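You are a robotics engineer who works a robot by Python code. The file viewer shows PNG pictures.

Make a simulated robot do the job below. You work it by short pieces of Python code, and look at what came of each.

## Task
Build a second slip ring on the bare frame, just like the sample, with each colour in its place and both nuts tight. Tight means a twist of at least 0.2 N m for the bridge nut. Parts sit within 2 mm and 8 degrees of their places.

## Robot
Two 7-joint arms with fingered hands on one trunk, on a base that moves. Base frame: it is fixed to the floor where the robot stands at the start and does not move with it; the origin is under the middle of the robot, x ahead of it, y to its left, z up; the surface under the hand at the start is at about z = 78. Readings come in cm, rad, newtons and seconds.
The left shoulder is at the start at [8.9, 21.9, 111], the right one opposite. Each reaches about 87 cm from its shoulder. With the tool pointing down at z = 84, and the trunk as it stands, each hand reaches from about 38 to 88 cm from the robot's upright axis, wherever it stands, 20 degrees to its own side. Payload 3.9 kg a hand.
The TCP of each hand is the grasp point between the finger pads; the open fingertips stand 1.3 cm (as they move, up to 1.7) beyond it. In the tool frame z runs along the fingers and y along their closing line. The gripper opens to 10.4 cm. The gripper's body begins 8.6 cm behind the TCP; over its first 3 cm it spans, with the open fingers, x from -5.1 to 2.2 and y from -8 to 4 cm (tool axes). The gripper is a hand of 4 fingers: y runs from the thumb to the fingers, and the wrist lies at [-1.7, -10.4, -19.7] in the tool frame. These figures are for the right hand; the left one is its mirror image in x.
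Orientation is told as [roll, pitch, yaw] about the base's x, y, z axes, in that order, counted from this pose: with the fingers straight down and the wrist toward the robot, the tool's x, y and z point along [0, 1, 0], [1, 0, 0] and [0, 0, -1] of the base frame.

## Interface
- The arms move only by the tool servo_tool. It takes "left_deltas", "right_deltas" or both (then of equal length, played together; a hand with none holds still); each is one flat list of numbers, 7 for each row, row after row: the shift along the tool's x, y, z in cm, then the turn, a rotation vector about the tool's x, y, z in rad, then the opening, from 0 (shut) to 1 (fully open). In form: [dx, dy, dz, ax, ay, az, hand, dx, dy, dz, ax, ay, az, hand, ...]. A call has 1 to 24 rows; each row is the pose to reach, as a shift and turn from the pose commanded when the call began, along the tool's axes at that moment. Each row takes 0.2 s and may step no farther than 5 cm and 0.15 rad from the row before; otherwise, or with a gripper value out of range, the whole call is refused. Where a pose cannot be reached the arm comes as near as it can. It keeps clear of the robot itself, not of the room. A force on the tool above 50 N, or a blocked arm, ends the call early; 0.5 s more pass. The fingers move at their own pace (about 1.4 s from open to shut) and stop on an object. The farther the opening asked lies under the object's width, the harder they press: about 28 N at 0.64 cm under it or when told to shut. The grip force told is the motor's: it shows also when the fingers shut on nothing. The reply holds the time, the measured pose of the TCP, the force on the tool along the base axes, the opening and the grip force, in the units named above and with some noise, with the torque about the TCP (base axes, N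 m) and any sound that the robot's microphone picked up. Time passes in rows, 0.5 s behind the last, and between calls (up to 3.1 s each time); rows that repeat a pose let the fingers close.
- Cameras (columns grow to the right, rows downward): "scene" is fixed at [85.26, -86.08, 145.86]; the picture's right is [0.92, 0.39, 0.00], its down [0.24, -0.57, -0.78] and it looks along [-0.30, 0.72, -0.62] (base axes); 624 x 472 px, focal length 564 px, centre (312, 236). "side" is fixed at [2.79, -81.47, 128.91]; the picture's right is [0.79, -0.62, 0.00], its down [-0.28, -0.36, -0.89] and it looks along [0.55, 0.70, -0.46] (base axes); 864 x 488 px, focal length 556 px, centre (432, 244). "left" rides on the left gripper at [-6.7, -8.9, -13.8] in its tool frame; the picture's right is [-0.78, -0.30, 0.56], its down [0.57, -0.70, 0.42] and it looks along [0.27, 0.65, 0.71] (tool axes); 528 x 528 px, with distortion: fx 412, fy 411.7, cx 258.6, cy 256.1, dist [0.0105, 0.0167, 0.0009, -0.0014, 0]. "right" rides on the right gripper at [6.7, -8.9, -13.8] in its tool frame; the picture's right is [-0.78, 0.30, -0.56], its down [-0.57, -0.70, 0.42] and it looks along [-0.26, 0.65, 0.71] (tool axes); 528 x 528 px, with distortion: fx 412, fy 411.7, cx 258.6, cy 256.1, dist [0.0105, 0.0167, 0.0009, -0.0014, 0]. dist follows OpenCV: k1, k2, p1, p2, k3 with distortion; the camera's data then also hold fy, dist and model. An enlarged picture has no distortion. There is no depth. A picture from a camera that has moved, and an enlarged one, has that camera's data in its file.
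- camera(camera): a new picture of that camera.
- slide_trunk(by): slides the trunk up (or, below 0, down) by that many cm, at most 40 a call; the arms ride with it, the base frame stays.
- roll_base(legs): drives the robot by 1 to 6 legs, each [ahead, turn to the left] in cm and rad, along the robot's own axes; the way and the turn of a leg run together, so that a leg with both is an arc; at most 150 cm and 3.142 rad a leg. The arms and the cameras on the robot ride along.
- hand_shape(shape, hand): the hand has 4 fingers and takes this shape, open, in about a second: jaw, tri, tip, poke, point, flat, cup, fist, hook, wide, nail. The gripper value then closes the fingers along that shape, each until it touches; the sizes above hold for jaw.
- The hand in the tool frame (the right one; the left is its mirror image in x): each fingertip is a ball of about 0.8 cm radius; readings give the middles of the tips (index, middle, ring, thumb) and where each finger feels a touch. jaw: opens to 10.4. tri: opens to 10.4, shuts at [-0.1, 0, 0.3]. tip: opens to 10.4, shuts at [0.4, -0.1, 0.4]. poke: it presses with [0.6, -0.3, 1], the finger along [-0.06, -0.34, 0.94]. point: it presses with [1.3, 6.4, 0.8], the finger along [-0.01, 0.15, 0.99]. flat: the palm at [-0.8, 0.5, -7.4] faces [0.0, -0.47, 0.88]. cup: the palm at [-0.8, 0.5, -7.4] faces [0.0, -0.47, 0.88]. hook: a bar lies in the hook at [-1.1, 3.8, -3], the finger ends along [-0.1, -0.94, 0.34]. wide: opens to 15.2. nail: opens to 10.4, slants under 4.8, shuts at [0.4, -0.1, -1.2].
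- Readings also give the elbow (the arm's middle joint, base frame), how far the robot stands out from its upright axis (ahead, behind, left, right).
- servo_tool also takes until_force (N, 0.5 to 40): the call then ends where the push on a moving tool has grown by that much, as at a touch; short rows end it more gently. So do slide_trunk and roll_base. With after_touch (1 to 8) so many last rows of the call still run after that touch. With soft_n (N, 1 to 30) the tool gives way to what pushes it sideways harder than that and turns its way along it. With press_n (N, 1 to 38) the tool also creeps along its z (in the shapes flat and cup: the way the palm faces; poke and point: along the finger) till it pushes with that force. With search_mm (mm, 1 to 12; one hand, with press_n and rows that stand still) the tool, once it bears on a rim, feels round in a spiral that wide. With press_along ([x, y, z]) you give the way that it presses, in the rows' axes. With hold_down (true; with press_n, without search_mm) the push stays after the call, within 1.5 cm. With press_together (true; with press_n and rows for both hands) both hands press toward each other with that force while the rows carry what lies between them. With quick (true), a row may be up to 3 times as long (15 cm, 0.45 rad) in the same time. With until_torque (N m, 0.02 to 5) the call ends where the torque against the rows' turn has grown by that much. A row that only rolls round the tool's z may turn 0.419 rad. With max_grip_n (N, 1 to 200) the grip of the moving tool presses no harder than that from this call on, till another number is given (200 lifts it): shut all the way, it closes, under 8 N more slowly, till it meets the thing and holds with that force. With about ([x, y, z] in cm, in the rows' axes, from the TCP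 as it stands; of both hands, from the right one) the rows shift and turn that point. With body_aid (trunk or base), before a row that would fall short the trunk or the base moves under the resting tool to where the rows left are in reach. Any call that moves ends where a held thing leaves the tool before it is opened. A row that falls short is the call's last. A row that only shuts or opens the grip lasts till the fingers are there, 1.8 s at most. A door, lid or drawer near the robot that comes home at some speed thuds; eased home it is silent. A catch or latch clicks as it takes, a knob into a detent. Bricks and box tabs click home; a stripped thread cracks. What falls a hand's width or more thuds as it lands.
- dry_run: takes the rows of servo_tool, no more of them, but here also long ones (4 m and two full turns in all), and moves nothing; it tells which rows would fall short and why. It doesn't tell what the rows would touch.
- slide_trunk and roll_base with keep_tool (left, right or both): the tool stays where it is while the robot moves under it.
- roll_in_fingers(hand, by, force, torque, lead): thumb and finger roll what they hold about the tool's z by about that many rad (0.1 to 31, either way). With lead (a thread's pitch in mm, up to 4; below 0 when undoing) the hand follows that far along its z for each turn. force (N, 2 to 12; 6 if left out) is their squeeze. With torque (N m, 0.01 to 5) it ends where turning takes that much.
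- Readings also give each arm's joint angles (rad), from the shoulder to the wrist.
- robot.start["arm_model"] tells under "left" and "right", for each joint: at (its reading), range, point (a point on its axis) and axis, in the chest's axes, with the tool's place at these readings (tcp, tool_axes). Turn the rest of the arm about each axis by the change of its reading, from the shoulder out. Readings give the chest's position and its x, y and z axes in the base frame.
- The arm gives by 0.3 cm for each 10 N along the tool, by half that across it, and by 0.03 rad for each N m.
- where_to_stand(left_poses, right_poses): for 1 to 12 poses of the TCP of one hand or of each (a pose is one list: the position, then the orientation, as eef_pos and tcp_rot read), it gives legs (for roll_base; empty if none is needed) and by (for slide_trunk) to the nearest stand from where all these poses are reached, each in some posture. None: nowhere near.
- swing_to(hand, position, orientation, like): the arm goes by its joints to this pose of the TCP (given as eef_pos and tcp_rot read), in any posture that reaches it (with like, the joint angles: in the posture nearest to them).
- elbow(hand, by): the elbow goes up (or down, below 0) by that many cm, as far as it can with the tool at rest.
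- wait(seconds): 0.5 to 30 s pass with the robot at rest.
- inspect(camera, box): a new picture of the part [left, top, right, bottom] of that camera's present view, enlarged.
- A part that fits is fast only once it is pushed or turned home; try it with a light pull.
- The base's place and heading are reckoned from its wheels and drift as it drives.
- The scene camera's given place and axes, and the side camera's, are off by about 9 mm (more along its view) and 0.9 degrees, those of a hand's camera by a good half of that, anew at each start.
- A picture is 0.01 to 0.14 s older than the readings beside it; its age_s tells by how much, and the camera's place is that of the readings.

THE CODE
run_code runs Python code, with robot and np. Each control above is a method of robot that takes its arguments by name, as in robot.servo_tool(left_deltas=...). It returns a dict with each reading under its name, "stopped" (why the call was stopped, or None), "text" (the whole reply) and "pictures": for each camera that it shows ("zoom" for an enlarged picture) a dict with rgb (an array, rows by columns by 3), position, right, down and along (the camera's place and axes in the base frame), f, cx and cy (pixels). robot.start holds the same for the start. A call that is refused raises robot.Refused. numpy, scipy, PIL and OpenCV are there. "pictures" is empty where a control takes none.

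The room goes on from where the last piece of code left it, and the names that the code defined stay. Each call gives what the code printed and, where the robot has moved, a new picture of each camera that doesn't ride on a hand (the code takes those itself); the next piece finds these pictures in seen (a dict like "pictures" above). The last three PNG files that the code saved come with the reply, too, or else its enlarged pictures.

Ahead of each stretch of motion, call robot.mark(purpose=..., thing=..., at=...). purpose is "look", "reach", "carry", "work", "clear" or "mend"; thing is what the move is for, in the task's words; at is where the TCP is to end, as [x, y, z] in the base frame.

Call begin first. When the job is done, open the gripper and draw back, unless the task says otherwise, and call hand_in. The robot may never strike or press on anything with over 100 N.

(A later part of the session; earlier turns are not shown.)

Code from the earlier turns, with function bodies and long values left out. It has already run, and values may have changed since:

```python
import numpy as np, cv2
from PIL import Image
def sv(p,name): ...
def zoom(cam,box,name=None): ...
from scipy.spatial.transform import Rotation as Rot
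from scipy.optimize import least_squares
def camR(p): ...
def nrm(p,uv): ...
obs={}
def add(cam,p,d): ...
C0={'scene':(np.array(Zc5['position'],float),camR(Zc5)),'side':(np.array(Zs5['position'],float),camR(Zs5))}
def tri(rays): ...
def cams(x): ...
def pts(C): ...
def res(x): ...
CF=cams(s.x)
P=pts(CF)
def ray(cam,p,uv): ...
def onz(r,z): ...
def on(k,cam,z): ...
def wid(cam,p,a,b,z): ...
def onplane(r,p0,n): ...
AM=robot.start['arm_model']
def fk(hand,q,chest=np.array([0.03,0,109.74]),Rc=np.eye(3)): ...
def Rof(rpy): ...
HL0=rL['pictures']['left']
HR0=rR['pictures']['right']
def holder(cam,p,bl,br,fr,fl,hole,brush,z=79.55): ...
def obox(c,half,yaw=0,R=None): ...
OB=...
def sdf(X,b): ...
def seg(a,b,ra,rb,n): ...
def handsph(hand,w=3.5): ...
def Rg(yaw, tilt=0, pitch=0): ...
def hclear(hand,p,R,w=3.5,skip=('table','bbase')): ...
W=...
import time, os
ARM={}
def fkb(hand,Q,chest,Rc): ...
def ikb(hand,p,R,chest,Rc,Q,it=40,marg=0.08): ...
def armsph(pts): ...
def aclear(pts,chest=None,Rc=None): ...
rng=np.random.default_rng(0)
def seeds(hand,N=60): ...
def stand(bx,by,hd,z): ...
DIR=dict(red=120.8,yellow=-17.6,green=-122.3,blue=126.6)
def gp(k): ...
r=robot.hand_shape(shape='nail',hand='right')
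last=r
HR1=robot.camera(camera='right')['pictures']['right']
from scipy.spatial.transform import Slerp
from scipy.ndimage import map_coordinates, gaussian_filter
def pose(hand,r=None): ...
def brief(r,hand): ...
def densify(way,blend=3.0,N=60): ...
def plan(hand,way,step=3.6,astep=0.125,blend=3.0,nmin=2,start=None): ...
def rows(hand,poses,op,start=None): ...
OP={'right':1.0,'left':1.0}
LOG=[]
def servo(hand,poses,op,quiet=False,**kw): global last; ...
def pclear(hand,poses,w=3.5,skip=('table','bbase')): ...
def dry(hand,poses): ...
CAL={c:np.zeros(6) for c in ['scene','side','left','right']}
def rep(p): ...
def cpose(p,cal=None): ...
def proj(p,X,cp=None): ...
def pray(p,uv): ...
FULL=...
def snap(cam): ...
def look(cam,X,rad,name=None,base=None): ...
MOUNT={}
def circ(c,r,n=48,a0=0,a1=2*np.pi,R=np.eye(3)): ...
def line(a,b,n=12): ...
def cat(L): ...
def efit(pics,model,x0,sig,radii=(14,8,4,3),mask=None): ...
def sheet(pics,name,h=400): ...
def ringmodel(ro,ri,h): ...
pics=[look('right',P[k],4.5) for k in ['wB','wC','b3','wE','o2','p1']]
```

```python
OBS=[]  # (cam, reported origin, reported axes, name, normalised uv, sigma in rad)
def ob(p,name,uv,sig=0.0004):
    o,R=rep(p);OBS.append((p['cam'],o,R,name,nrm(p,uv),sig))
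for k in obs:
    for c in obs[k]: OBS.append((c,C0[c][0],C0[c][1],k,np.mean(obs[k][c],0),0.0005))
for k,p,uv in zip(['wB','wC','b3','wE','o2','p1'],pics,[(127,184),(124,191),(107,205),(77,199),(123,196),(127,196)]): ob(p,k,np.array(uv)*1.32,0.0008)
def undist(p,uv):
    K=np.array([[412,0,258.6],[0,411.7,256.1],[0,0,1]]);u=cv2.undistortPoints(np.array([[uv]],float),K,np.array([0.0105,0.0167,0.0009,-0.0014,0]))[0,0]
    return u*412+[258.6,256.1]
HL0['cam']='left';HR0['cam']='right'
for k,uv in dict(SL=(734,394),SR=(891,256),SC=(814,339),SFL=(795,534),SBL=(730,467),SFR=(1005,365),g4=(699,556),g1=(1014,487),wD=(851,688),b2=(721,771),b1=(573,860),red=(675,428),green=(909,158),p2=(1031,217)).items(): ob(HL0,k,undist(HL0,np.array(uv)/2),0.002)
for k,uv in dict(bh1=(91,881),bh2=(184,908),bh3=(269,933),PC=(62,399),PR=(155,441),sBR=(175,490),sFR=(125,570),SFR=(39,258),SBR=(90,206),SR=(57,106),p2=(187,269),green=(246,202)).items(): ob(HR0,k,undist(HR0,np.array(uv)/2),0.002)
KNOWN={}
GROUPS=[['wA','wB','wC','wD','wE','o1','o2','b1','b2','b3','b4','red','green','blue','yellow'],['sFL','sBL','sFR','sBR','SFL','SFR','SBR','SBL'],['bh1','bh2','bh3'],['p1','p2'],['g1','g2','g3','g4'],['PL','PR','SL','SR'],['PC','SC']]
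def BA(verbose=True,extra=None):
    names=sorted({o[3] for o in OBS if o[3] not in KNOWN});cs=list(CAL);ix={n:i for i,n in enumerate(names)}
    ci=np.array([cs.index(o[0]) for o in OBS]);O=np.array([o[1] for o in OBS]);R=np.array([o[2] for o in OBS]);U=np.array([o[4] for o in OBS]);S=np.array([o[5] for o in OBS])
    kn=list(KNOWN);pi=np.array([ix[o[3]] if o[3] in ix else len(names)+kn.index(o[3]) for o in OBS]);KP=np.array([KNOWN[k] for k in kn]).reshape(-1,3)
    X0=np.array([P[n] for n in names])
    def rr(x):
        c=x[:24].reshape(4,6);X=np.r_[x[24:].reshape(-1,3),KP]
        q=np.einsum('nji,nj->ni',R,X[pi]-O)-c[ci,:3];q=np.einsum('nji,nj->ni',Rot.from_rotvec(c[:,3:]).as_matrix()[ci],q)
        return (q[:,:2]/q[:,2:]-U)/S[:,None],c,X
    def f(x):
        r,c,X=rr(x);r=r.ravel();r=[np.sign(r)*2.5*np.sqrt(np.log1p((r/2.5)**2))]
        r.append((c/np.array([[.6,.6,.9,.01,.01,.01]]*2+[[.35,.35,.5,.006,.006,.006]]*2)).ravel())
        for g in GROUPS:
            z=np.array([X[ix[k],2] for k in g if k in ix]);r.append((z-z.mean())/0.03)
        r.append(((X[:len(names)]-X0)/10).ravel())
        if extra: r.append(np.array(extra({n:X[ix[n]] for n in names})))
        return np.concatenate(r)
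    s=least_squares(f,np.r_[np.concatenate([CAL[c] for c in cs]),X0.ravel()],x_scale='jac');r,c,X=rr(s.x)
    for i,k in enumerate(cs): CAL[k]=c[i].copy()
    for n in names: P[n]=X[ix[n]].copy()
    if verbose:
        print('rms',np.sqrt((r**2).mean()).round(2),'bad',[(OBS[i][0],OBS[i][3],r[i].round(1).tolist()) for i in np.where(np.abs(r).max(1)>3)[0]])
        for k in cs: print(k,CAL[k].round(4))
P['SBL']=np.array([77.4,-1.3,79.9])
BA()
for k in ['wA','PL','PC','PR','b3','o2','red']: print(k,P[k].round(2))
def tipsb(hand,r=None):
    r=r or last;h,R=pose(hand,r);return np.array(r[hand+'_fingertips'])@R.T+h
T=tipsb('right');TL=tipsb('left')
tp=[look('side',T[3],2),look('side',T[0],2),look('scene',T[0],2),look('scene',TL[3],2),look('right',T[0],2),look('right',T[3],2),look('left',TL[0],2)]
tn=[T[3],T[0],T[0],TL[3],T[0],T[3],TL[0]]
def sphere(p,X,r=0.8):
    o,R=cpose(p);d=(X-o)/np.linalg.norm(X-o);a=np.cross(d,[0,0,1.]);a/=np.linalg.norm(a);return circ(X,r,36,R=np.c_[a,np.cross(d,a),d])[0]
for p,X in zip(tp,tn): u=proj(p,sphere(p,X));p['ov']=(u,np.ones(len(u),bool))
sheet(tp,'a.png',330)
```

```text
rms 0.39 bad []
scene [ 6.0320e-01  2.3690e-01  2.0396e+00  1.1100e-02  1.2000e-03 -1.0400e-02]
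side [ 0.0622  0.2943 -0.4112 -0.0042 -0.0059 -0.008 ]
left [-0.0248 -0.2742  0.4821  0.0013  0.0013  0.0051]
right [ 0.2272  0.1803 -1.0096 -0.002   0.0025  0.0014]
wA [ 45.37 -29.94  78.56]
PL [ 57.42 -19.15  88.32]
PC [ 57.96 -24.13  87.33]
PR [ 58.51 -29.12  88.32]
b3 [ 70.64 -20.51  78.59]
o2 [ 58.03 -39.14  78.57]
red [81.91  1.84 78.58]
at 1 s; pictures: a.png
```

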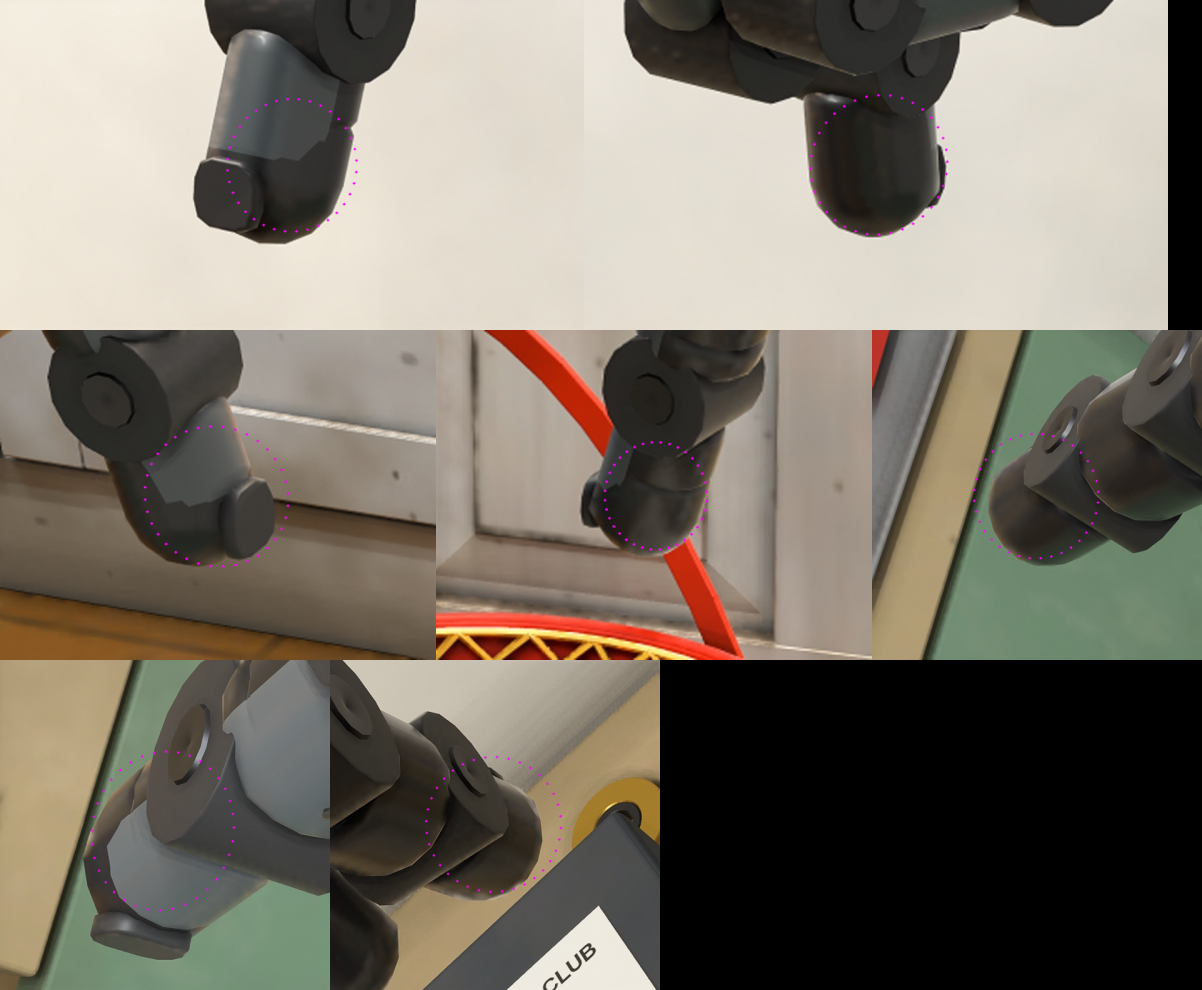

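```python
for i,(p,X,uv) in enumerate(zip(tp,tn,[(275,178),(288,172),(199,168),(212,173),(176,176),(158,208),(150,176)])):
    KNOWN['tip%d'%i]=X;ob(p,'tip%d'%i,np.array(uv)*p['rgb'].shape[0]/330,0.001 if p['cam'] in('side','scene') else 0.004)
Pold={k:v.copy() for k,v in P.items()}
BA()
for k in ['wA','PL','PC','PR','b3','o2','red']: print(k,P[k].round(2))
def reob():
    # carry the obstacle boxes over to the present estimate of the landmarks
    global OB
    ks=['wA','wB','wC','wD','wE','b2','PL','PC','PR','SL','SR','p1','bh2'];A=np.array([P0[k] for k in ks]);B=np.array([P[k] for k in ks])
    R=Rot.align_vectors(B-B.mean(0),A-A.mean(0))[0].as_matrix()
    OB={k:(R@(c-A.mean(0))+B.mean(0),h,R@Rb) for k,(c,h,Rb) in OB0.items()}
    return lambda X:(np.array(X)-A.mean(0))@R.T+B.mean(0)
P0=pts(CF) if callable(pts) else None;OB0=dict(OB);TF=reob()
for k,v in dict(yellow=[39.44,-14.42,79.55],b4=[87.52,10.18,79.58],g2=[84.29,-5.27,81.1],g3=[89.93,-2.97,81.1]).items(): print(k,P[k].round(2),TF(v).round(2))
FY=np.degrees(np.arctan2(*(P['PL']-P['PR'])[[1,0]]))-90;print('frame yaw',FY)
R=Rg(FY);tgt=P['wA']+[0,0,4.0]-R@[0.5,0,0]
pl=plan('right',[(tgt+[0,0,6],R),(tgt,R)]);print(pclear('right',pl,6),dry('right',pl))
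```

```text
rms 0.42 bad []
scene [ 6.8180e-01  1.6260e-01  2.5749e+00  1.2100e-02  1.4000e-03 -1.1000e-02]
side [ 0.3365  0.008   0.2627 -0.0043 -0.0072 -0.0078]
left [ 0.1401 -0.3897  0.5538  0.0035 -0.001   0.0048]
right [ 0.2271 -0.02   -0.6875 -0.0009  0.0016  0.0011]
wA [ 45.6  -29.88  78.9 ]
PL [ 57.54 -19.18  88.58]
PC [ 58.08 -24.12  87.61]
PR [ 58.63 -29.08  88.58]
b3 [ 70.64 -20.52  78.93]
o2 [ 58.16 -39.01  78.91]
red [81.82  1.68 78.92]
yellow [ 38.73 -13.51  78.92] [ 38.62 -13.58  78.91]
b4 [86.3  11.71 78.92] [86.34 11.7  78.94]
g2 [83.27 -4.09 80.56] [83.33 -3.79 80.45]
g3 [88.85 -1.72 80.56] [88.94 -1.41 80.45]
frame yaw 6.247634109867093
(np.float64(6.3), 'posts', 11, 12) every row is in reach
right fingertips at the last pose, as now bent (base frame): [[51.3, -28.5, 82.6], [45.5, -31.5, 87.0], [45.3, -33.4, 88.0], [39.7, -31.0, 82.8]]
at 1 s; pictures: scene, side
```

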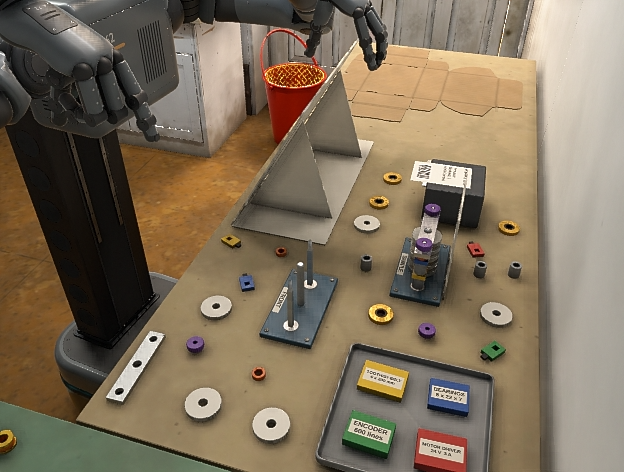

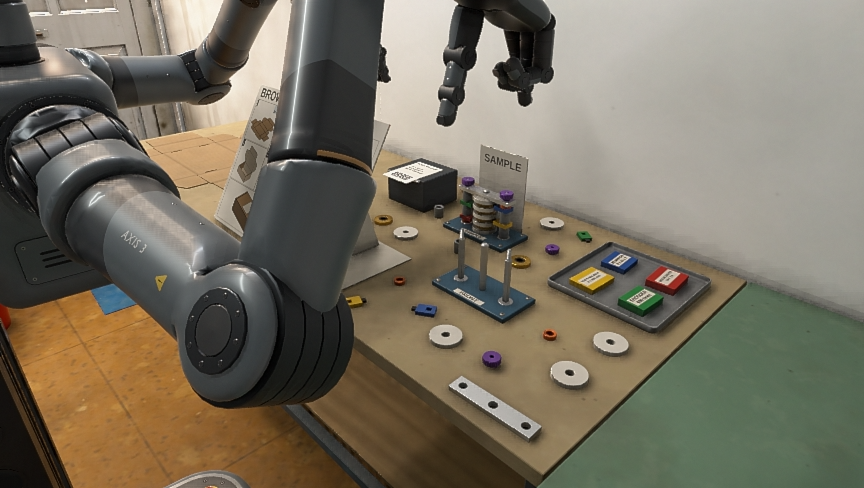

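```python
robot.mark(purpose='reach',thing='white disc',at=[45.6,-30.4,79.0])
r=servo('right',pl,np.linspace(0.95,0.63,len(pl)));print(r['text'])
T=tipsb('right');h,Rh=pose('right')
H1=snap('right');sv(H1,'a.png');print(Rh.T@(H1['position']-h))
Zh3=look('scene',h+[-4,0,11],15,'b.png');Zh4=look('side',h+[-4,0,11],15,'c.png')
```

```text
t 3.8 stop None pos [45.64, -30.4, 82.77] rot [ 0.1 -0.2  6.2] F [0.3, -0.1, -0.2] T [-0.01, -0.02, 0.02] open 6.91 grip 9.6 tips [1.01, 3.45, 0.2] [0.01, -3.54, -0.01] elb [4.12, -48.38, 97.2] q [-0.267, 1.126, -0.026, 2.433, 0.696, -1.166, 0.642] chest [0.01, 0.02, 109.8]
time: 3.8
left_eef_pos: [52.79, 5.36, 109.22]
left_tcp_rot: [0.001, -0.001, 0.0]
left_contact_force: [0.3, 0.5, -0.7]
left_wrist_torque: [-0.02, -0.02, -0.01]
left_opening: 10.35
left_gripper_force: 0.0
left_shape: jaw
left_fingertips: [[-1.26, 5.93, 0.28], [1.12, 6.01, 0.4], [3.57, 6.07, 0.01], [-0.04, -5.99, 0.11]]
left_joint angles: [1.215, 0.724, -0.611, 2.119, 0.969, -2.009, 1.229]
left_elbow: [35.26, 33.9, 106.97]
right_eef_pos: [45.64, -30.4, 82.77]
right_tcp_rot: [0.001, -0.004, 0.108]
right_contact_force: [0.3, -0.1, -0.2]
right_wrist_torque: [-0.01, -0.02, 0.02]
right_opening: 6.91
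right_gripper_force: 9.6
right_shape: nail
right_fingertips: [[1.01, 3.45, 0.2], [-1.06, -0.4, -4.68], [-3.0, -0.71, -5.4], [0.01, -3.54, -0.01]]
right_joint angles: [-0.267, 1.126, -0.026, 2.433, 0.696, -1.166, 0.642]
right_elbow: [4.12, -48.38, 97.2]
right joints allow a turn about the tool's z of: [1.92, -3.84]
trunk travel left (down, up): [-55.0, 39.0]
robot x, y, heading: [-0.13, 0.18, -0.005]
stands out: [60.5, 23.5, 41.3, 56.4]
chest position: [0.01, 0.02, 109.8]
chest axes: [[1.0, 0.0, -0.0002], [0.0, 1.0, 0.0001], [0.0002, -0.0001, 1.0]]
[  6.95742307  -8.87762748 -14.00867212]
at 4 s; pictures: scene, side, a.png, b.png, c.png
```

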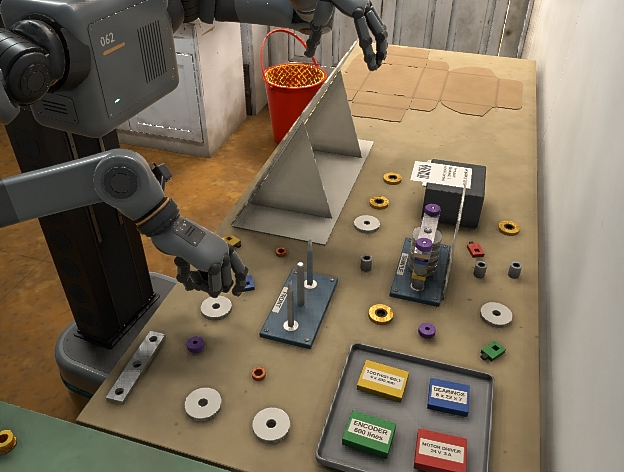

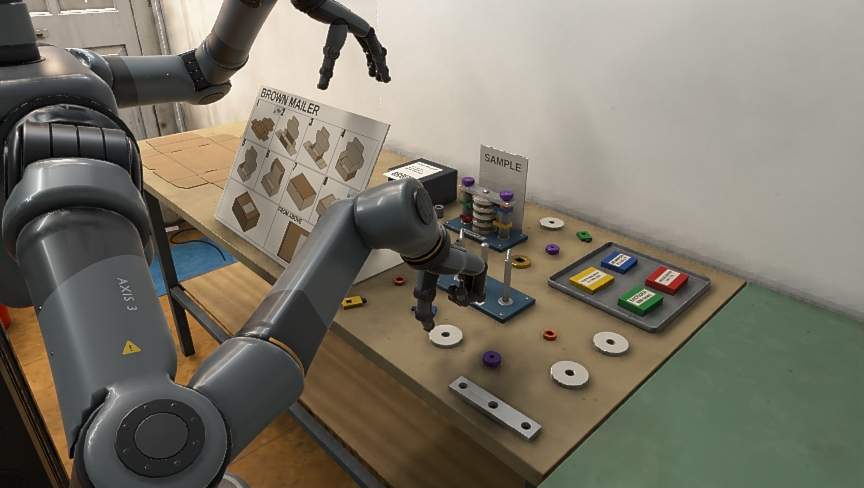

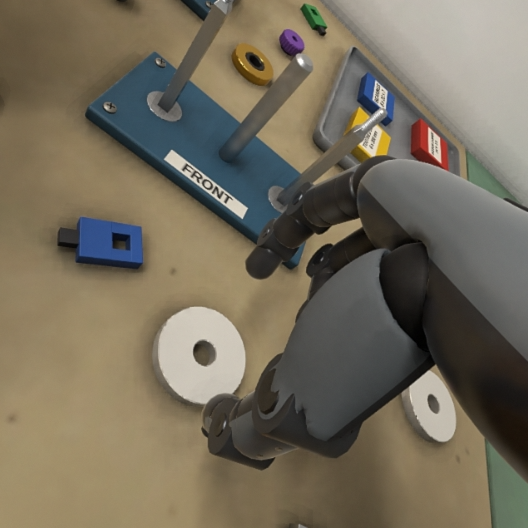

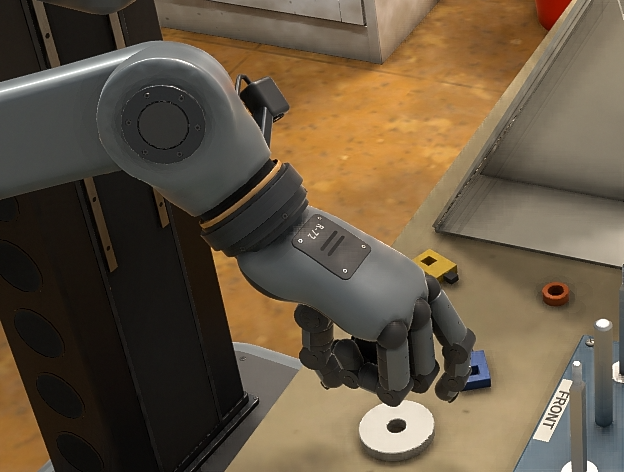

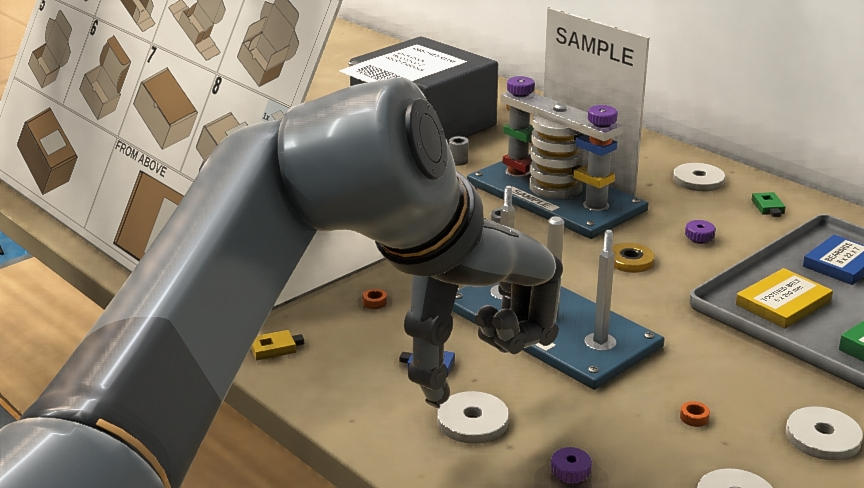

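```python
def mk(p,X): p['ov']=(np.atleast_2d(proj(p,X)),np.ones(len(np.atleast_2d(X)),bool));return p
ks=['PL','PC','PR','sFL','sBL','p2','b3','wB']
pk=[mk(look('right',P[k],1.3 if k[0] in 'Ps' else 3),P[k]) for k in ks]
sheet(pk,'a.png',352)
for k,p in zip(ks,pk): print(k,(p['ov'][0][0]/1.5).round(1),round(p['f']))
pw=look('right',P['wA'],3.5)
x,q=efit([pw],ringmodel(2.5,0.65,0.8),np.r_[P['wA'],0,0,0,0],[5,5,1e-3,1e-4,1e-4,1,1],radii=(40,25,12,6,3));print(x.round(3),q)
sheet([pw],'b.png',528)
S=handsph('right',5.5);X=S[:,:3]@Rh.T+h
def drawS(p,X,r):
    im=np.ascontiguousarray(p['rgb']).copy();o,R=cpose(p)
    for u,x,rr in zip(proj(p,X),X,r): cv2.circle(im,(int(u[0]),int(u[1])),int(rr*p['f']/((x-o)@R[:,2])),(0,255,0),1,cv2.LINE_AA)
    return dict(rgb=im)
sheet([drawS(Zh3,X,S[:,3]),drawS(Zh4,X,S[:,3])],'c.png',472)
```

```text
Traceback (most recent call last):
  File "code15", line 56, in proj
    o,R=cp or cpose(p);q=(np.array(X,float)-o)@R
              ~~~~~^^^
  File "code15", line 53, in cpose
    o,R=rep(p);x=CAL[p['cam']] if cal is None else cal
        ~~~^^^
  File "code15", line 49, in rep
    U,S,Vt=np.linalg.svd(camR(p));return np.array(p['position'],float),U@Vt
                         ~~~~^^^
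  File "code5", line 4, in camR
    def camR(p): return np.array([p['right'],p['down'],p['along']],float).T
                                  ~^^^^^^^^^
TypeError: 'NoneType' object is not subscriptable
at 4 s; pictures: none, as the robot has not moved
```

```python
def looks(cam,ks,rad=lambda k:1.3 if k[0] in 'Ps' else 3,name='a.png',h=352):
    out={}
    for k in ks:
        p=look(cam,P[k],rad(k))
        if p is not None: out[k]=mk(p,P[k])
    sheet(list(out.values()),name,h)
    for k,p in out.items(): print(k,(p['ov'][0][0]*h/p['rgb'].shape[0]).round(1),round(p['f']))
    return out
pk=looks('right',['PL','PC','PR','sFL','sBL','p2','b3','wB'])
pw=look('right',P['wA'],3.5)
x,q=efit([pw],ringmodel(2.5,0.65,0.8),np.r_[P['wA'],0,0,0,0],[5,5,1e-3,1e-4,1e-4,1,1],radii=(40,25,12,6,3));print(x.round(3),q)
sheet([pw],'b.png',528)
S=handsph('right',5.5);X=S[:,:3]@Rh.T+h
def drawS(p,X,r):
    im=np.ascontiguousarray(p['rgb']).copy();o,R=cpose(p)
    for u,x,rr in zip(proj(p,X),X,r): cv2.circle(im,(int(u[0]),int(u[1])),int(rr*p['f']/((x-o)@R[:,2])),(0,255,0),1,cv2.LINE_AA)
    return dict(rgb=im)
sheet([drawS(Zh3,X,S[:,3]),drawS(Zh4,X,S[:,3])],'c.png',472)
```

```text
PC [194.9 198.3] 4737
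PR [191.3 197.7] 4833
sFL [193.1 191.6] 5187
sBL [193.8 193.4] 6222
p2 [180.7 181.3] 3963
b3 [183.1 184.2] 3350
wB [183.3 180.8] 2876
[ 4.5597e+01 -2.9707e+01  7.8899e+01  0.0000e+00  0.0000e+00 -2.9000e-02
 -9.0000e-03] [0.98]
at 4 s; pictures: a.png, b.png, c.png
```

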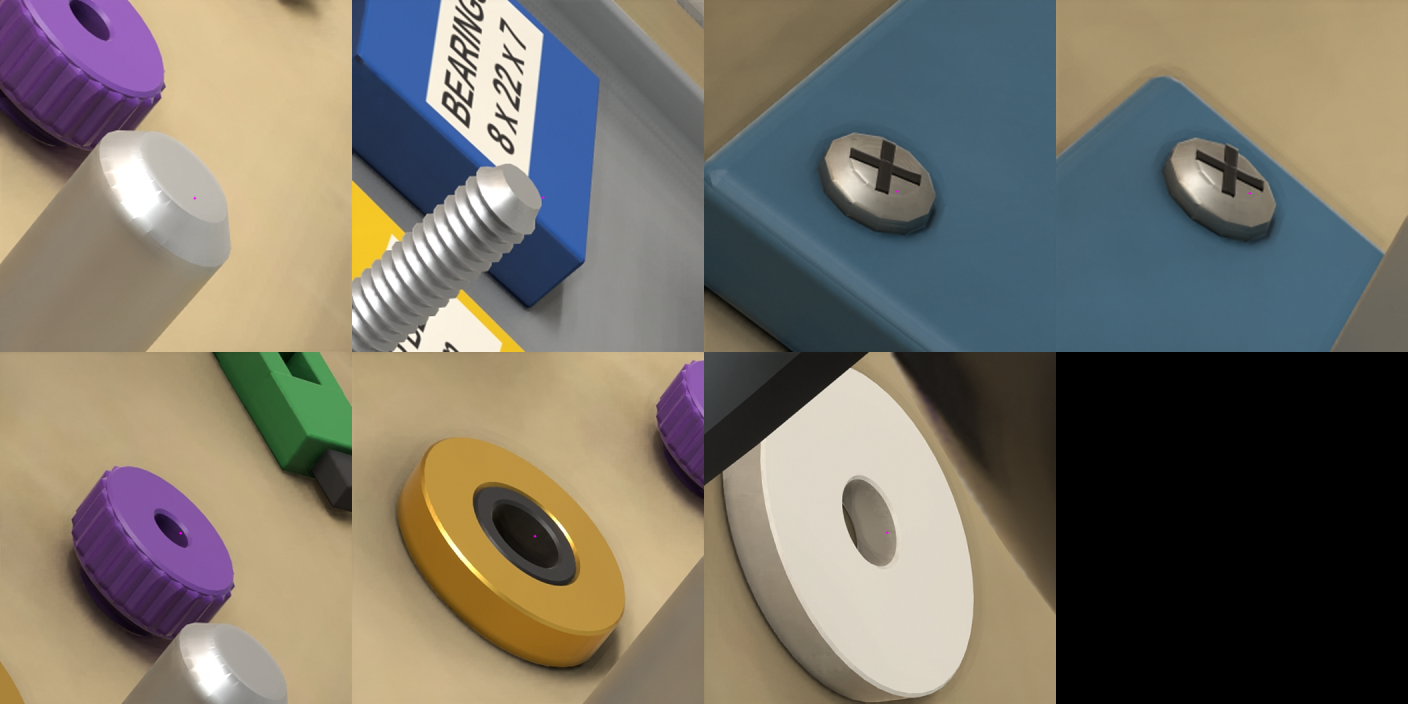

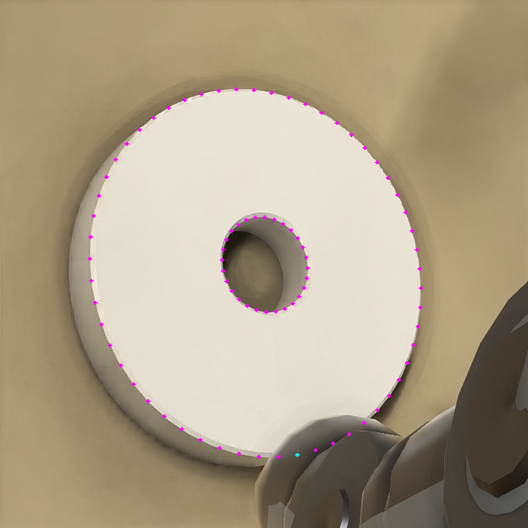

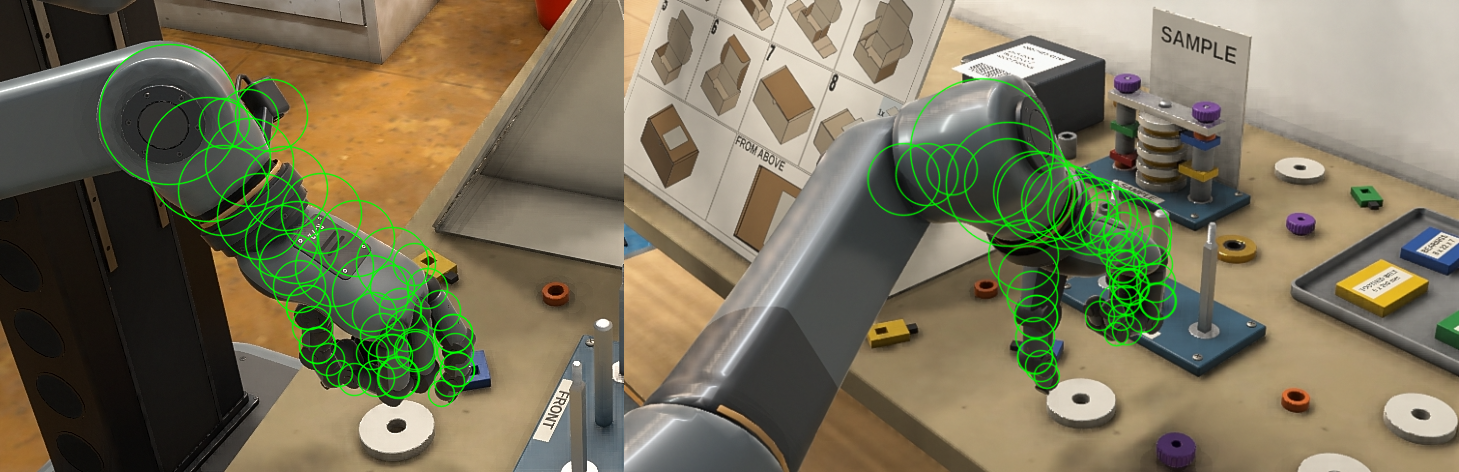

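```python
for k,uv in dict(PC=(181,177),PR=(167,186),sFL=(182,167),sBL=(173,170),p2=(171,176),b3=(174,181),wB=(165,169)).items(): ob(pk[k],k,np.array(uv)*1.5,0.0006)
ob(pw,'wA',proj(pw,x[:3]),0.0005)
ex=lambda Q:[(np.linalg.norm(Q['PL']-Q['PR'])-10)/0.03,*((Q['PL']+Q['PR']-2*Q['PC'])[:2]/0.04)]
BA(extra=ex);TF=reob()
for k in ['wA','PL','PC','PR','b3','o2','red']: print(k,P[k].round(2))
FY=np.degrees(np.arctan2(*(P['PL']-P['PR'])[[1,0]]))-90
Rw=Rg(FY,0,-1.6);ti=np.array([1.0,3.3,0.2]);tt=np.array([0,-3.35,0]);print(Rw@ti,Rw@tt)
mid=(ti+tt)/2;TZ=P['wA'][2]-0.8
tgt=np.r_[P['wA'][:2],TZ+0.8]-Rw@mid;print(tgt)
pl=plan('right',[(tgt+[0,0,1.5],Rw),(tgt+[0,0,0.5],Rw)],step=1.2,nmin=3)+[(tgt+[0,0,z],Rw) for z in (0.25,0,-0.25,-0.5,-0.75)]
r=servo('right',pl,0.68,until_force=2.0);print(r['text'])
a=look('right',P['wA'],5);b=look('scene',P['wA']+[0,0,1],4);c=look('side',P['wA']+[0,0,1],3.5);sheet([a,b,c],'a.png',360)
```

```text
rms 0.7 bad [('right', 'wB', [7.2, 0.6])]
scene [ 0.5973  0.1386  2.3858  0.0118  0.0038 -0.0125]
side [ 0.369   0.1087  0.1523 -0.0032 -0.0081 -0.0076]
left [ 0.1316 -0.3884  0.5381  0.0022 -0.006   0.0064]
right [ 2.673e-01  1.296e-01 -6.893e-01  2.600e-03 -2.000e-04  2.300e-03]
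wA [ 45.61 -29.78  78.76]
PL [ 57.63 -19.03  88.49]
PC [ 58.16 -24.    87.57]
PR [ 58.68 -28.98  88.46]
b3 [ 70.78 -20.34  78.79]
o2 [ 58.25 -38.92  78.78]
red [82.03  2.01 78.79]
[ 3.18038991  1.34294578 -0.10778062] [-3.33001438 -0.35320666 -0.09353749]
[ 45.68980442 -30.27411435  78.85942743]
t 6.3 stop stopped in row 8 (right hand): the force on the tool changed by as much as was asked; the commanded pose now lies on the row's line, as far along as the tool got pos [45.68, -30.35, 79.28] rot [-0.2 -1.3  6.2] F [0.5, -0.5, 1.1] T [-0.05, 0.0, 0.04] open 7.05 grip 0.0 tips [1.09, 4.26, 0.28] [0.03, -4.42, 0.22] elb [3.37, -47.72, 95.74] q [-0.291, 1.075, -0.119, 2.382, 0.572, -1.08, 0.637] chest [-0.01, 0.02, 109.79]
time: 6.3
left_eef_pos: [52.77, 5.37, 109.22]
left_tcp_rot: [0.001, -0.001, 0.0]
left_contact_force: [0.8, 0.0, -0.2]
left_wrist_torque: [0.02, 0.03, -0.02]
left_opening: 10.35
left_gripper_force: 0.0
left_shape: jaw
left_fingertips: [[-1.26, 5.93, 0.28], [1.12, 6.01, 0.4], [3.57, 6.07, 0.01], [-0.04, -5.99, 0.11]]
left_joint angles: [1.215, 0.724, -0.611, 2.119, 0.969, -2.009, 1.229]
left_elbow: [35.26, 33.9, 106.97]
right_eef_pos: [45.68, -30.35, 79.28]
right_tcp_rot: [-0.004, -0.023, 0.109]
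right_contact_force: [0.5, -0.5, 1.1]
right_wrist_torque: [-0.05, 0.0, 0.04]
right_opening: 7.05
right_gripper_force: 0.0
right_shape: nail
right_fingertips: [[1.09, 4.26, 0.28], [-1.05, -0.39, -4.6], [-3.0, -0.71, -5.4], [0.03, -4.42, 0.22]]
right_touch: [-, -, -, [0.38, -4.91, 1.01]]
right_joint angles: [-0.291, 1.075, -0.119, 2.382, 0.572, -1.08, 0.637]
right_elbow: [3.37, -47.72, 95.74]
right joints allow a turn about the tool's z of: [1.222, -3.84]
trunk travel left (down, up): [-55.1, 38.9]
robot x, y, heading: [-0.13, 0.18, -0.005]
stands out: [60.5, 23.5, 41.3, 55.6]
chest position: [-0.01, 0.02, 109.79]
chest axes: [[1.0, 0.0, 0.0], [0.0, 1.0, 0.0001], [0.0, -0.0001, 1.0]]
stopped in row 8 (right hand): the force on the tool changed by as much as was asked; the commanded pose now lies on the row's line, as far along as the tool got
at 6 s; pictures: scene, side, a.png
```

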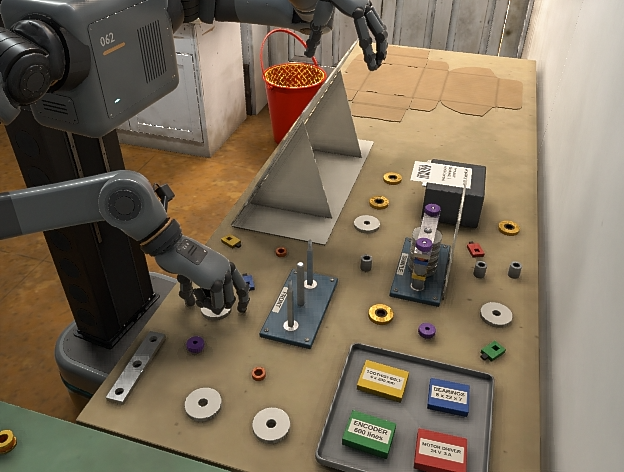

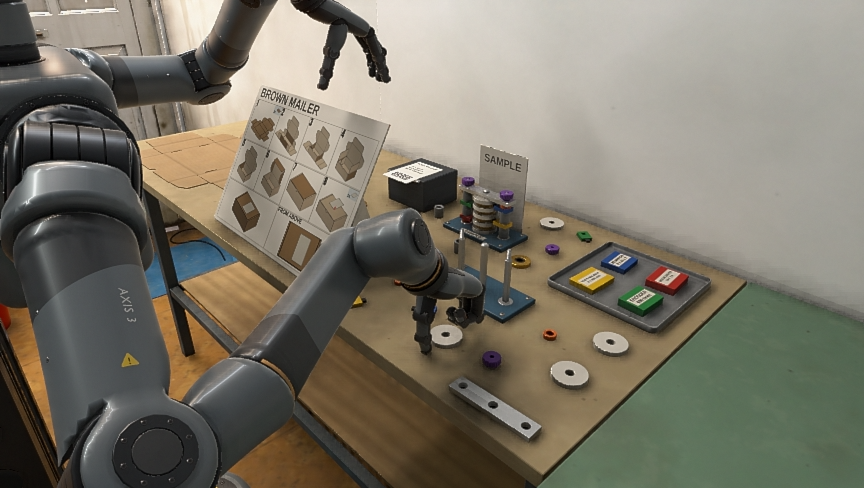

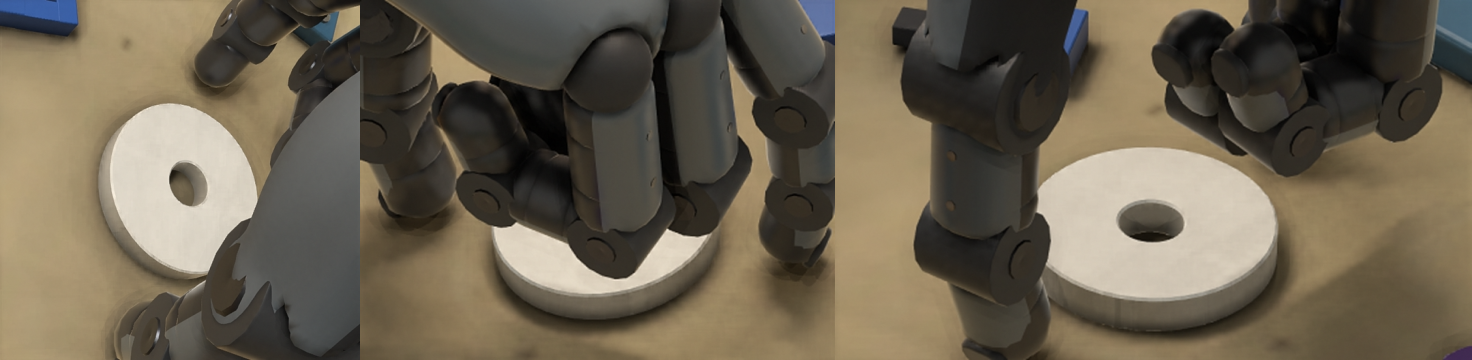

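```python
h,Rh=pose('right');Rw=Rg(FY,0,-0.3)
r=servo('right',[(h+[0,0.05,-0.08],Rw)]*5,0.0,max_grip_n=8);print([l for l in r['text'].split('\n') if 'touch' in l])
a=look('right',P['wA'],5);b=look('scene',P['wA']+[0,0,1],4);c=look('side',P['wA']+[0,0,1],3.5);sheet([a,b,c],'a.png',360)
```

```text
t 7.8 stop None pos [45.72, -30.14, 79.32] rot [ 0.3 -0.6  6.2] F [-0.6, -0.4, 0.5] T [0.0, -0.01, -0.02] open 3.49 grip 0.0 tips [0.93, 2.19, -1.2] [-0.01, -2.57, -1.25] elb [3.7, -47.91, 96.02] q [-0.279, 1.079, -0.122, 2.379, 0.588, -1.091, 0.639] chest [0.01, 0.02, 109.8]
[]
at 9 s; pictures: scene, side, a.png
```

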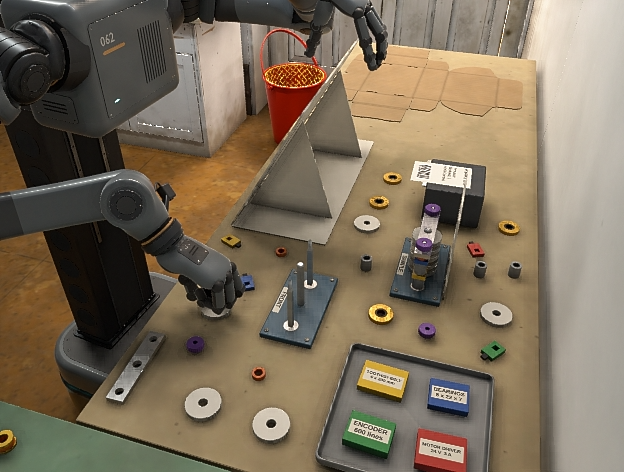

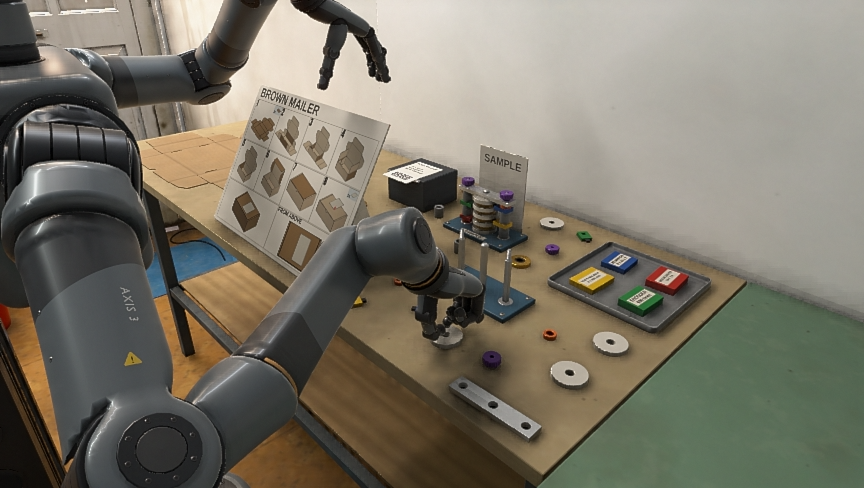

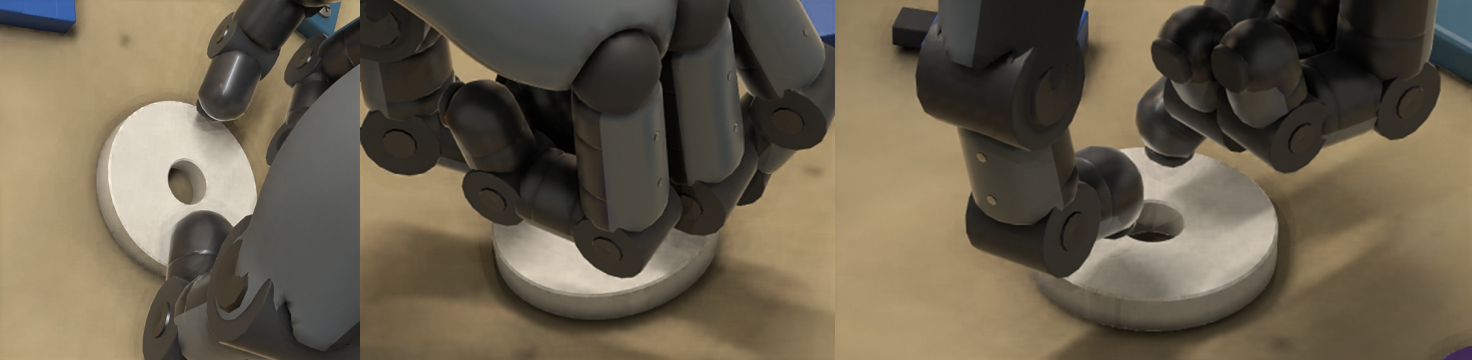

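```python
robot.mark(purpose='mend',thing='white disc',at=[45.6,-29.7,79.3])
h,Rh=pose('right');Rw=Rg(FY,0,0)
r=servo('right',plan('right',[(np.r_[P['wA'][:2],80.6],Rw)]),0.0)
r=robot.hand_shape(shape='tri',hand='right');last=r;brief(r,'right');print(r['right_fingertips'])
a=look('right',P['wA'],7);b=look('scene',P['wA']+[0,0,3],7);c=look('side',P['wA']+[0,0,3],6);sheet([a,b,c],'a.png',360)
pw=look('right',P['wA'],3.5)
x,q=efit([pw],ringmodel(2.47,0.65,0.8),np.r_[P['wA'],0,0,0,0],[5,5,5,1e-4,1e-4,1e-4,1],radii=(40,25,12,6,3));print(x.round(3),q,P['wA'])
h,Rh=pose('right');print(Rh.T@(pw['position']-h))
```

```text
t 9.8 stop None pos [45.75, -29.79, 80.38] rot [-0.1  0.2  5.7] F [-1.0, -0.4, -0.4] T [0.02, -0.01, -0.02] open 0.01 grip 7.6 tips [0.75, 0.23, -1.21] [-0.03, -0.71, -1.39] elb [4.11, -48.11, 96.24] q [-0.253, 1.094, -0.112, 2.403, 0.616, -1.143, 0.66] chest [0.02, 0.02, 109.79]
t 10.7 stop None pos [45.79, -29.8, 80.34] rot [-0.1  0.2  5.7] F [0.6, 0.1, -0.8] T [0.0, 0.01, 0.0] open 9.13 grip 0.1 tips [1.15, 5.64, 0.35] [-0.04, -5.8, 0.21] elb [4.26, -47.9, 96.35] q [-0.251, 1.094, -0.113, 2.402, 0.616, -1.143, 0.66] chest [0.01, 0.02, 109.8]
[[1.15, 5.64, 0.35], [-1.09, 5.09, 0.4], [-2.98, -0.71, -5.44], [-0.04, -5.8, 0.21]]
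[ 4.5543e+01 -2.9939e+01  7.8751e+01  0.0000e+00  0.0000e+00  0.0000e+00
 -9.0000e-03] [0.99] [ 45.61499219 -29.77924478  78.75876837]
[  6.74042517  -9.01471097 -13.90756106]
at 13 s; pictures: scene, side, a.png
```

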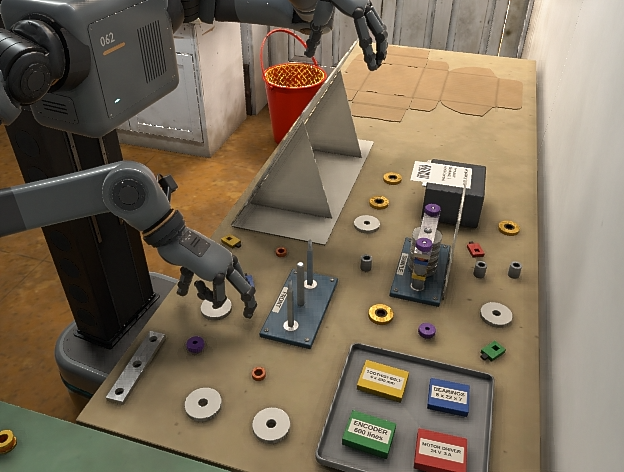

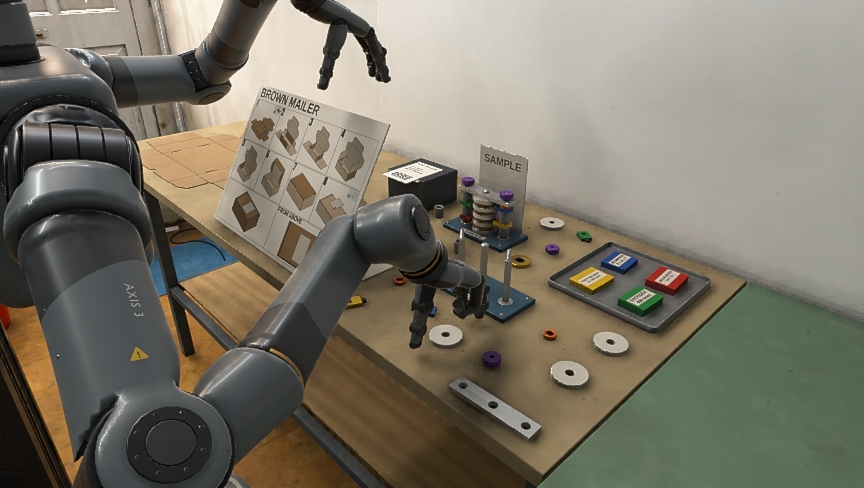

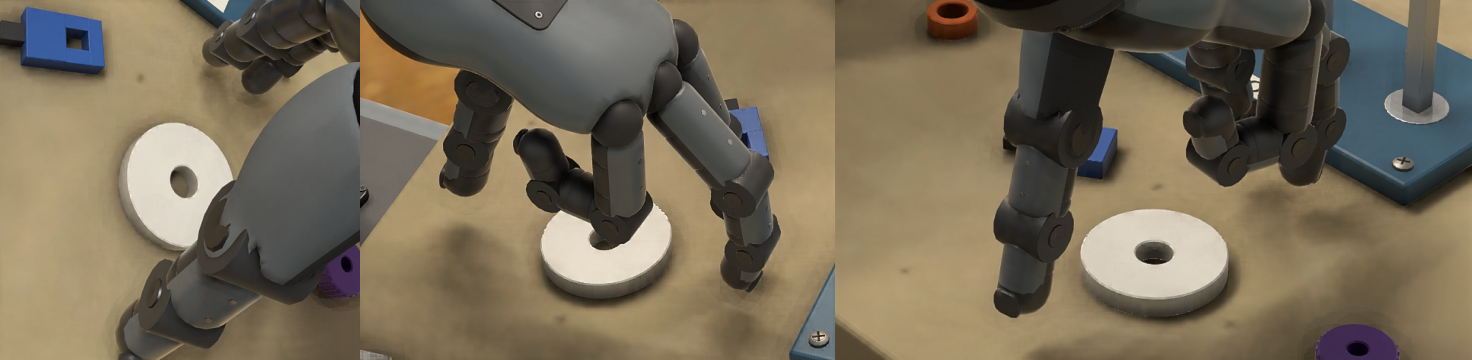

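```python
for i in range(4):
    rr=robot.inspect(camera='right',box=[190,210,340,360]);p=rr['pictures']['zoom'];print(Rh.T@(p['position']-h),Rot.from_matrix(MOUNT['right'][1].T@Rh.T@rep(p)[1]).as_rotvec().round(4),p['age_s'],list(rr.keys()))
print(Rot.from_matrix(MOUNT['right'][1].T@Rof([0.001,-0.004,0.108]).T@rep(H1)[1]).as_rotvec().round(4))
for t in LOG[-3:]: print([l for l in t.split('\n') if 'right_eef' in l or 'right_tcp' in l])
print(fk('right',last['right_joint angles'],np.array(last['chest position']))[0],h)
for k,pp in (('scene',None),('side',None)):
    p=look(k,P['wA'],3.5);x,q=efit([p],ringmodel(2.47,0.65,0.8),np.r_[P['wA'],0,0,0,0],[5,5,1e-3,1e-4,1e-4,1e-4,1],radii=(20,12,6,3));print(k,x.round(3),q)
```

```text
[  6.74042517  -9.01471097 -13.90756106] [0.0008 0.0013 0.0028] 0.022 ['stopped', 'text', '3.52 times; it has an f, cx and cy of its own', 'pictures']
[  6.74042517  -9.01471097 -13.90756106] [0.0009 0.0012 0.0027] 0.042 ['stopped', 'text', '3.52 times; it has an f, cx and cy of its own', 'pictures']
[  6.74042517  -9.01471097 -13.90756106] [0.0008 0.0013 0.0028] 0.038 ['stopped', 'text', '3.52 times; it has an f, cx and cy of its own', 'pictures']
[  6.74042517  -9.01471097 -13.90756106] [0.0008 0.0013 0.0027] 0.034 ['stopped', 'text', '3.52 times; it has an f, cx and cy of its own', 'pictures']
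[-0.0017  0.0015  0.0006]
['right_eef_pos: [45.68, -30.35, 79.28]', 'right_tcp_rot: [-0.004, -0.023, 0.109]']
['right_eef_pos: [45.72, -30.14, 79.32]', 'right_tcp_rot: [0.005, -0.011, 0.108]']
['right_eef_pos: [45.75, -29.79, 80.38]', 'right_tcp_rot: [-0.002, 0.004, 0.1]']
[ 45.68120414 -29.73986925  80.55690541] [ 45.79 -29.8   80.34]
scene [ 4.5714e+01 -2.9793e+01  7.8759e+01 -0.0000e+00  0.0000e+00  0.0000e+00
  3.4000e-02] [0.74]
side [ 4.5638e+01 -2.9773e+01  7.8759e+01 -0.0000e+00 -0.0000e+00  0.0000e+00
  2.4000e-02] [0.74]
at 16 s; pictures: 085_zoom.png, 086_zoom.png, 087_zoom.png
```

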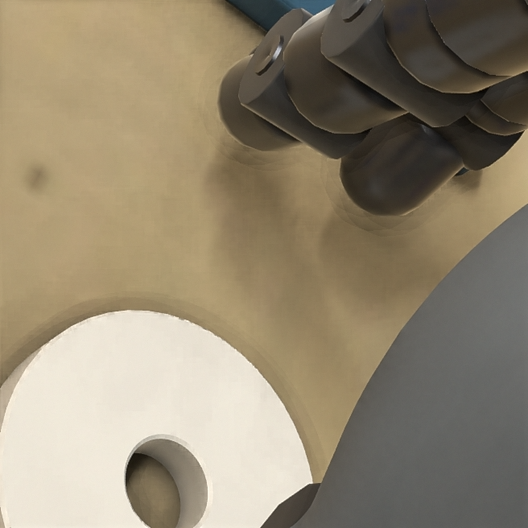

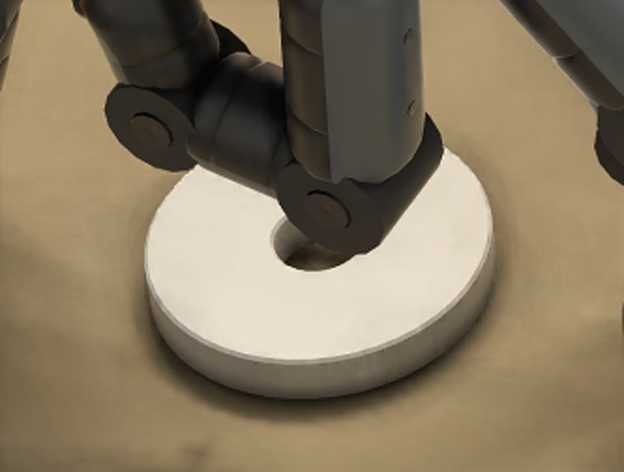

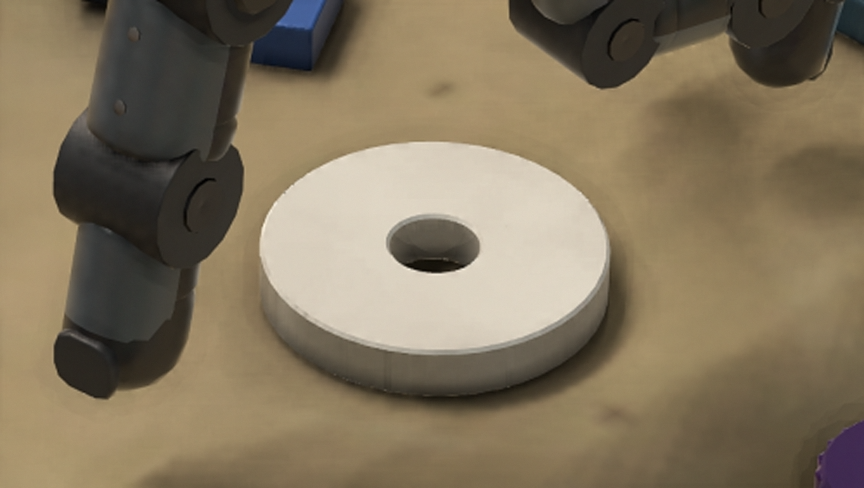

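```python
def touches(r,hand): return [l for l in r['text'].split('\n') if hand+'_touch' in l or 'sound' in l or 'hear' in l]
robot.mark(purpose='reach',thing='white disc',at=[45.65,-29.72,79.3])
Rw=Rg(FY,0,-0.8);tgt=np.array([45.65,-29.72,79.35])
pl=[(tgt+[0,0,z],Rw) for z in (0.8,0.6,0.4,0.2,0,-0.2,-0.4)]
r=servo('right',pl,0.6,until_force=2.0);print(r['right_fingertips'],touches(r,'right'))
a=look('right',P['wA'],5);b=look('scene',P['wA']+[0,0,1],4);c=look('side',P['wA']+[0,0,1],3.5);sheet([a,b,c],'a.png',360)
```

```text
t 18.9 stop stopped in row 7 (right hand): the force on the tool changed by as much as was asked; the commanded pose now lies on the row's line, as far along as the tool got pos [45.63, -29.86, 79.31] rot [ 0.2 -0.7  6.3] F [0.2, 0.0, -0.6] T [-0.02, 0.01, 0.0] open 6.2 grip 0.0 tips [1.01, 3.9, 0.4] [-0.04, -4.01, 0.32] elb [3.89, -47.53, 95.67] q [-0.276, 1.075, -0.131, 2.388, 0.579, -1.098, 0.646] chest [0.0, 0.03, 109.79]
[[1.01, 3.9, 0.4], [-1.1, 3.96, 0.38], [-2.98, -0.71, -5.44], [-0.04, -4.01, 0.32]] ['right_touch: [-, -, -, [0.42, -4.54, 1.23]]']
at 19 s; pictures: scene, side, a.png
```

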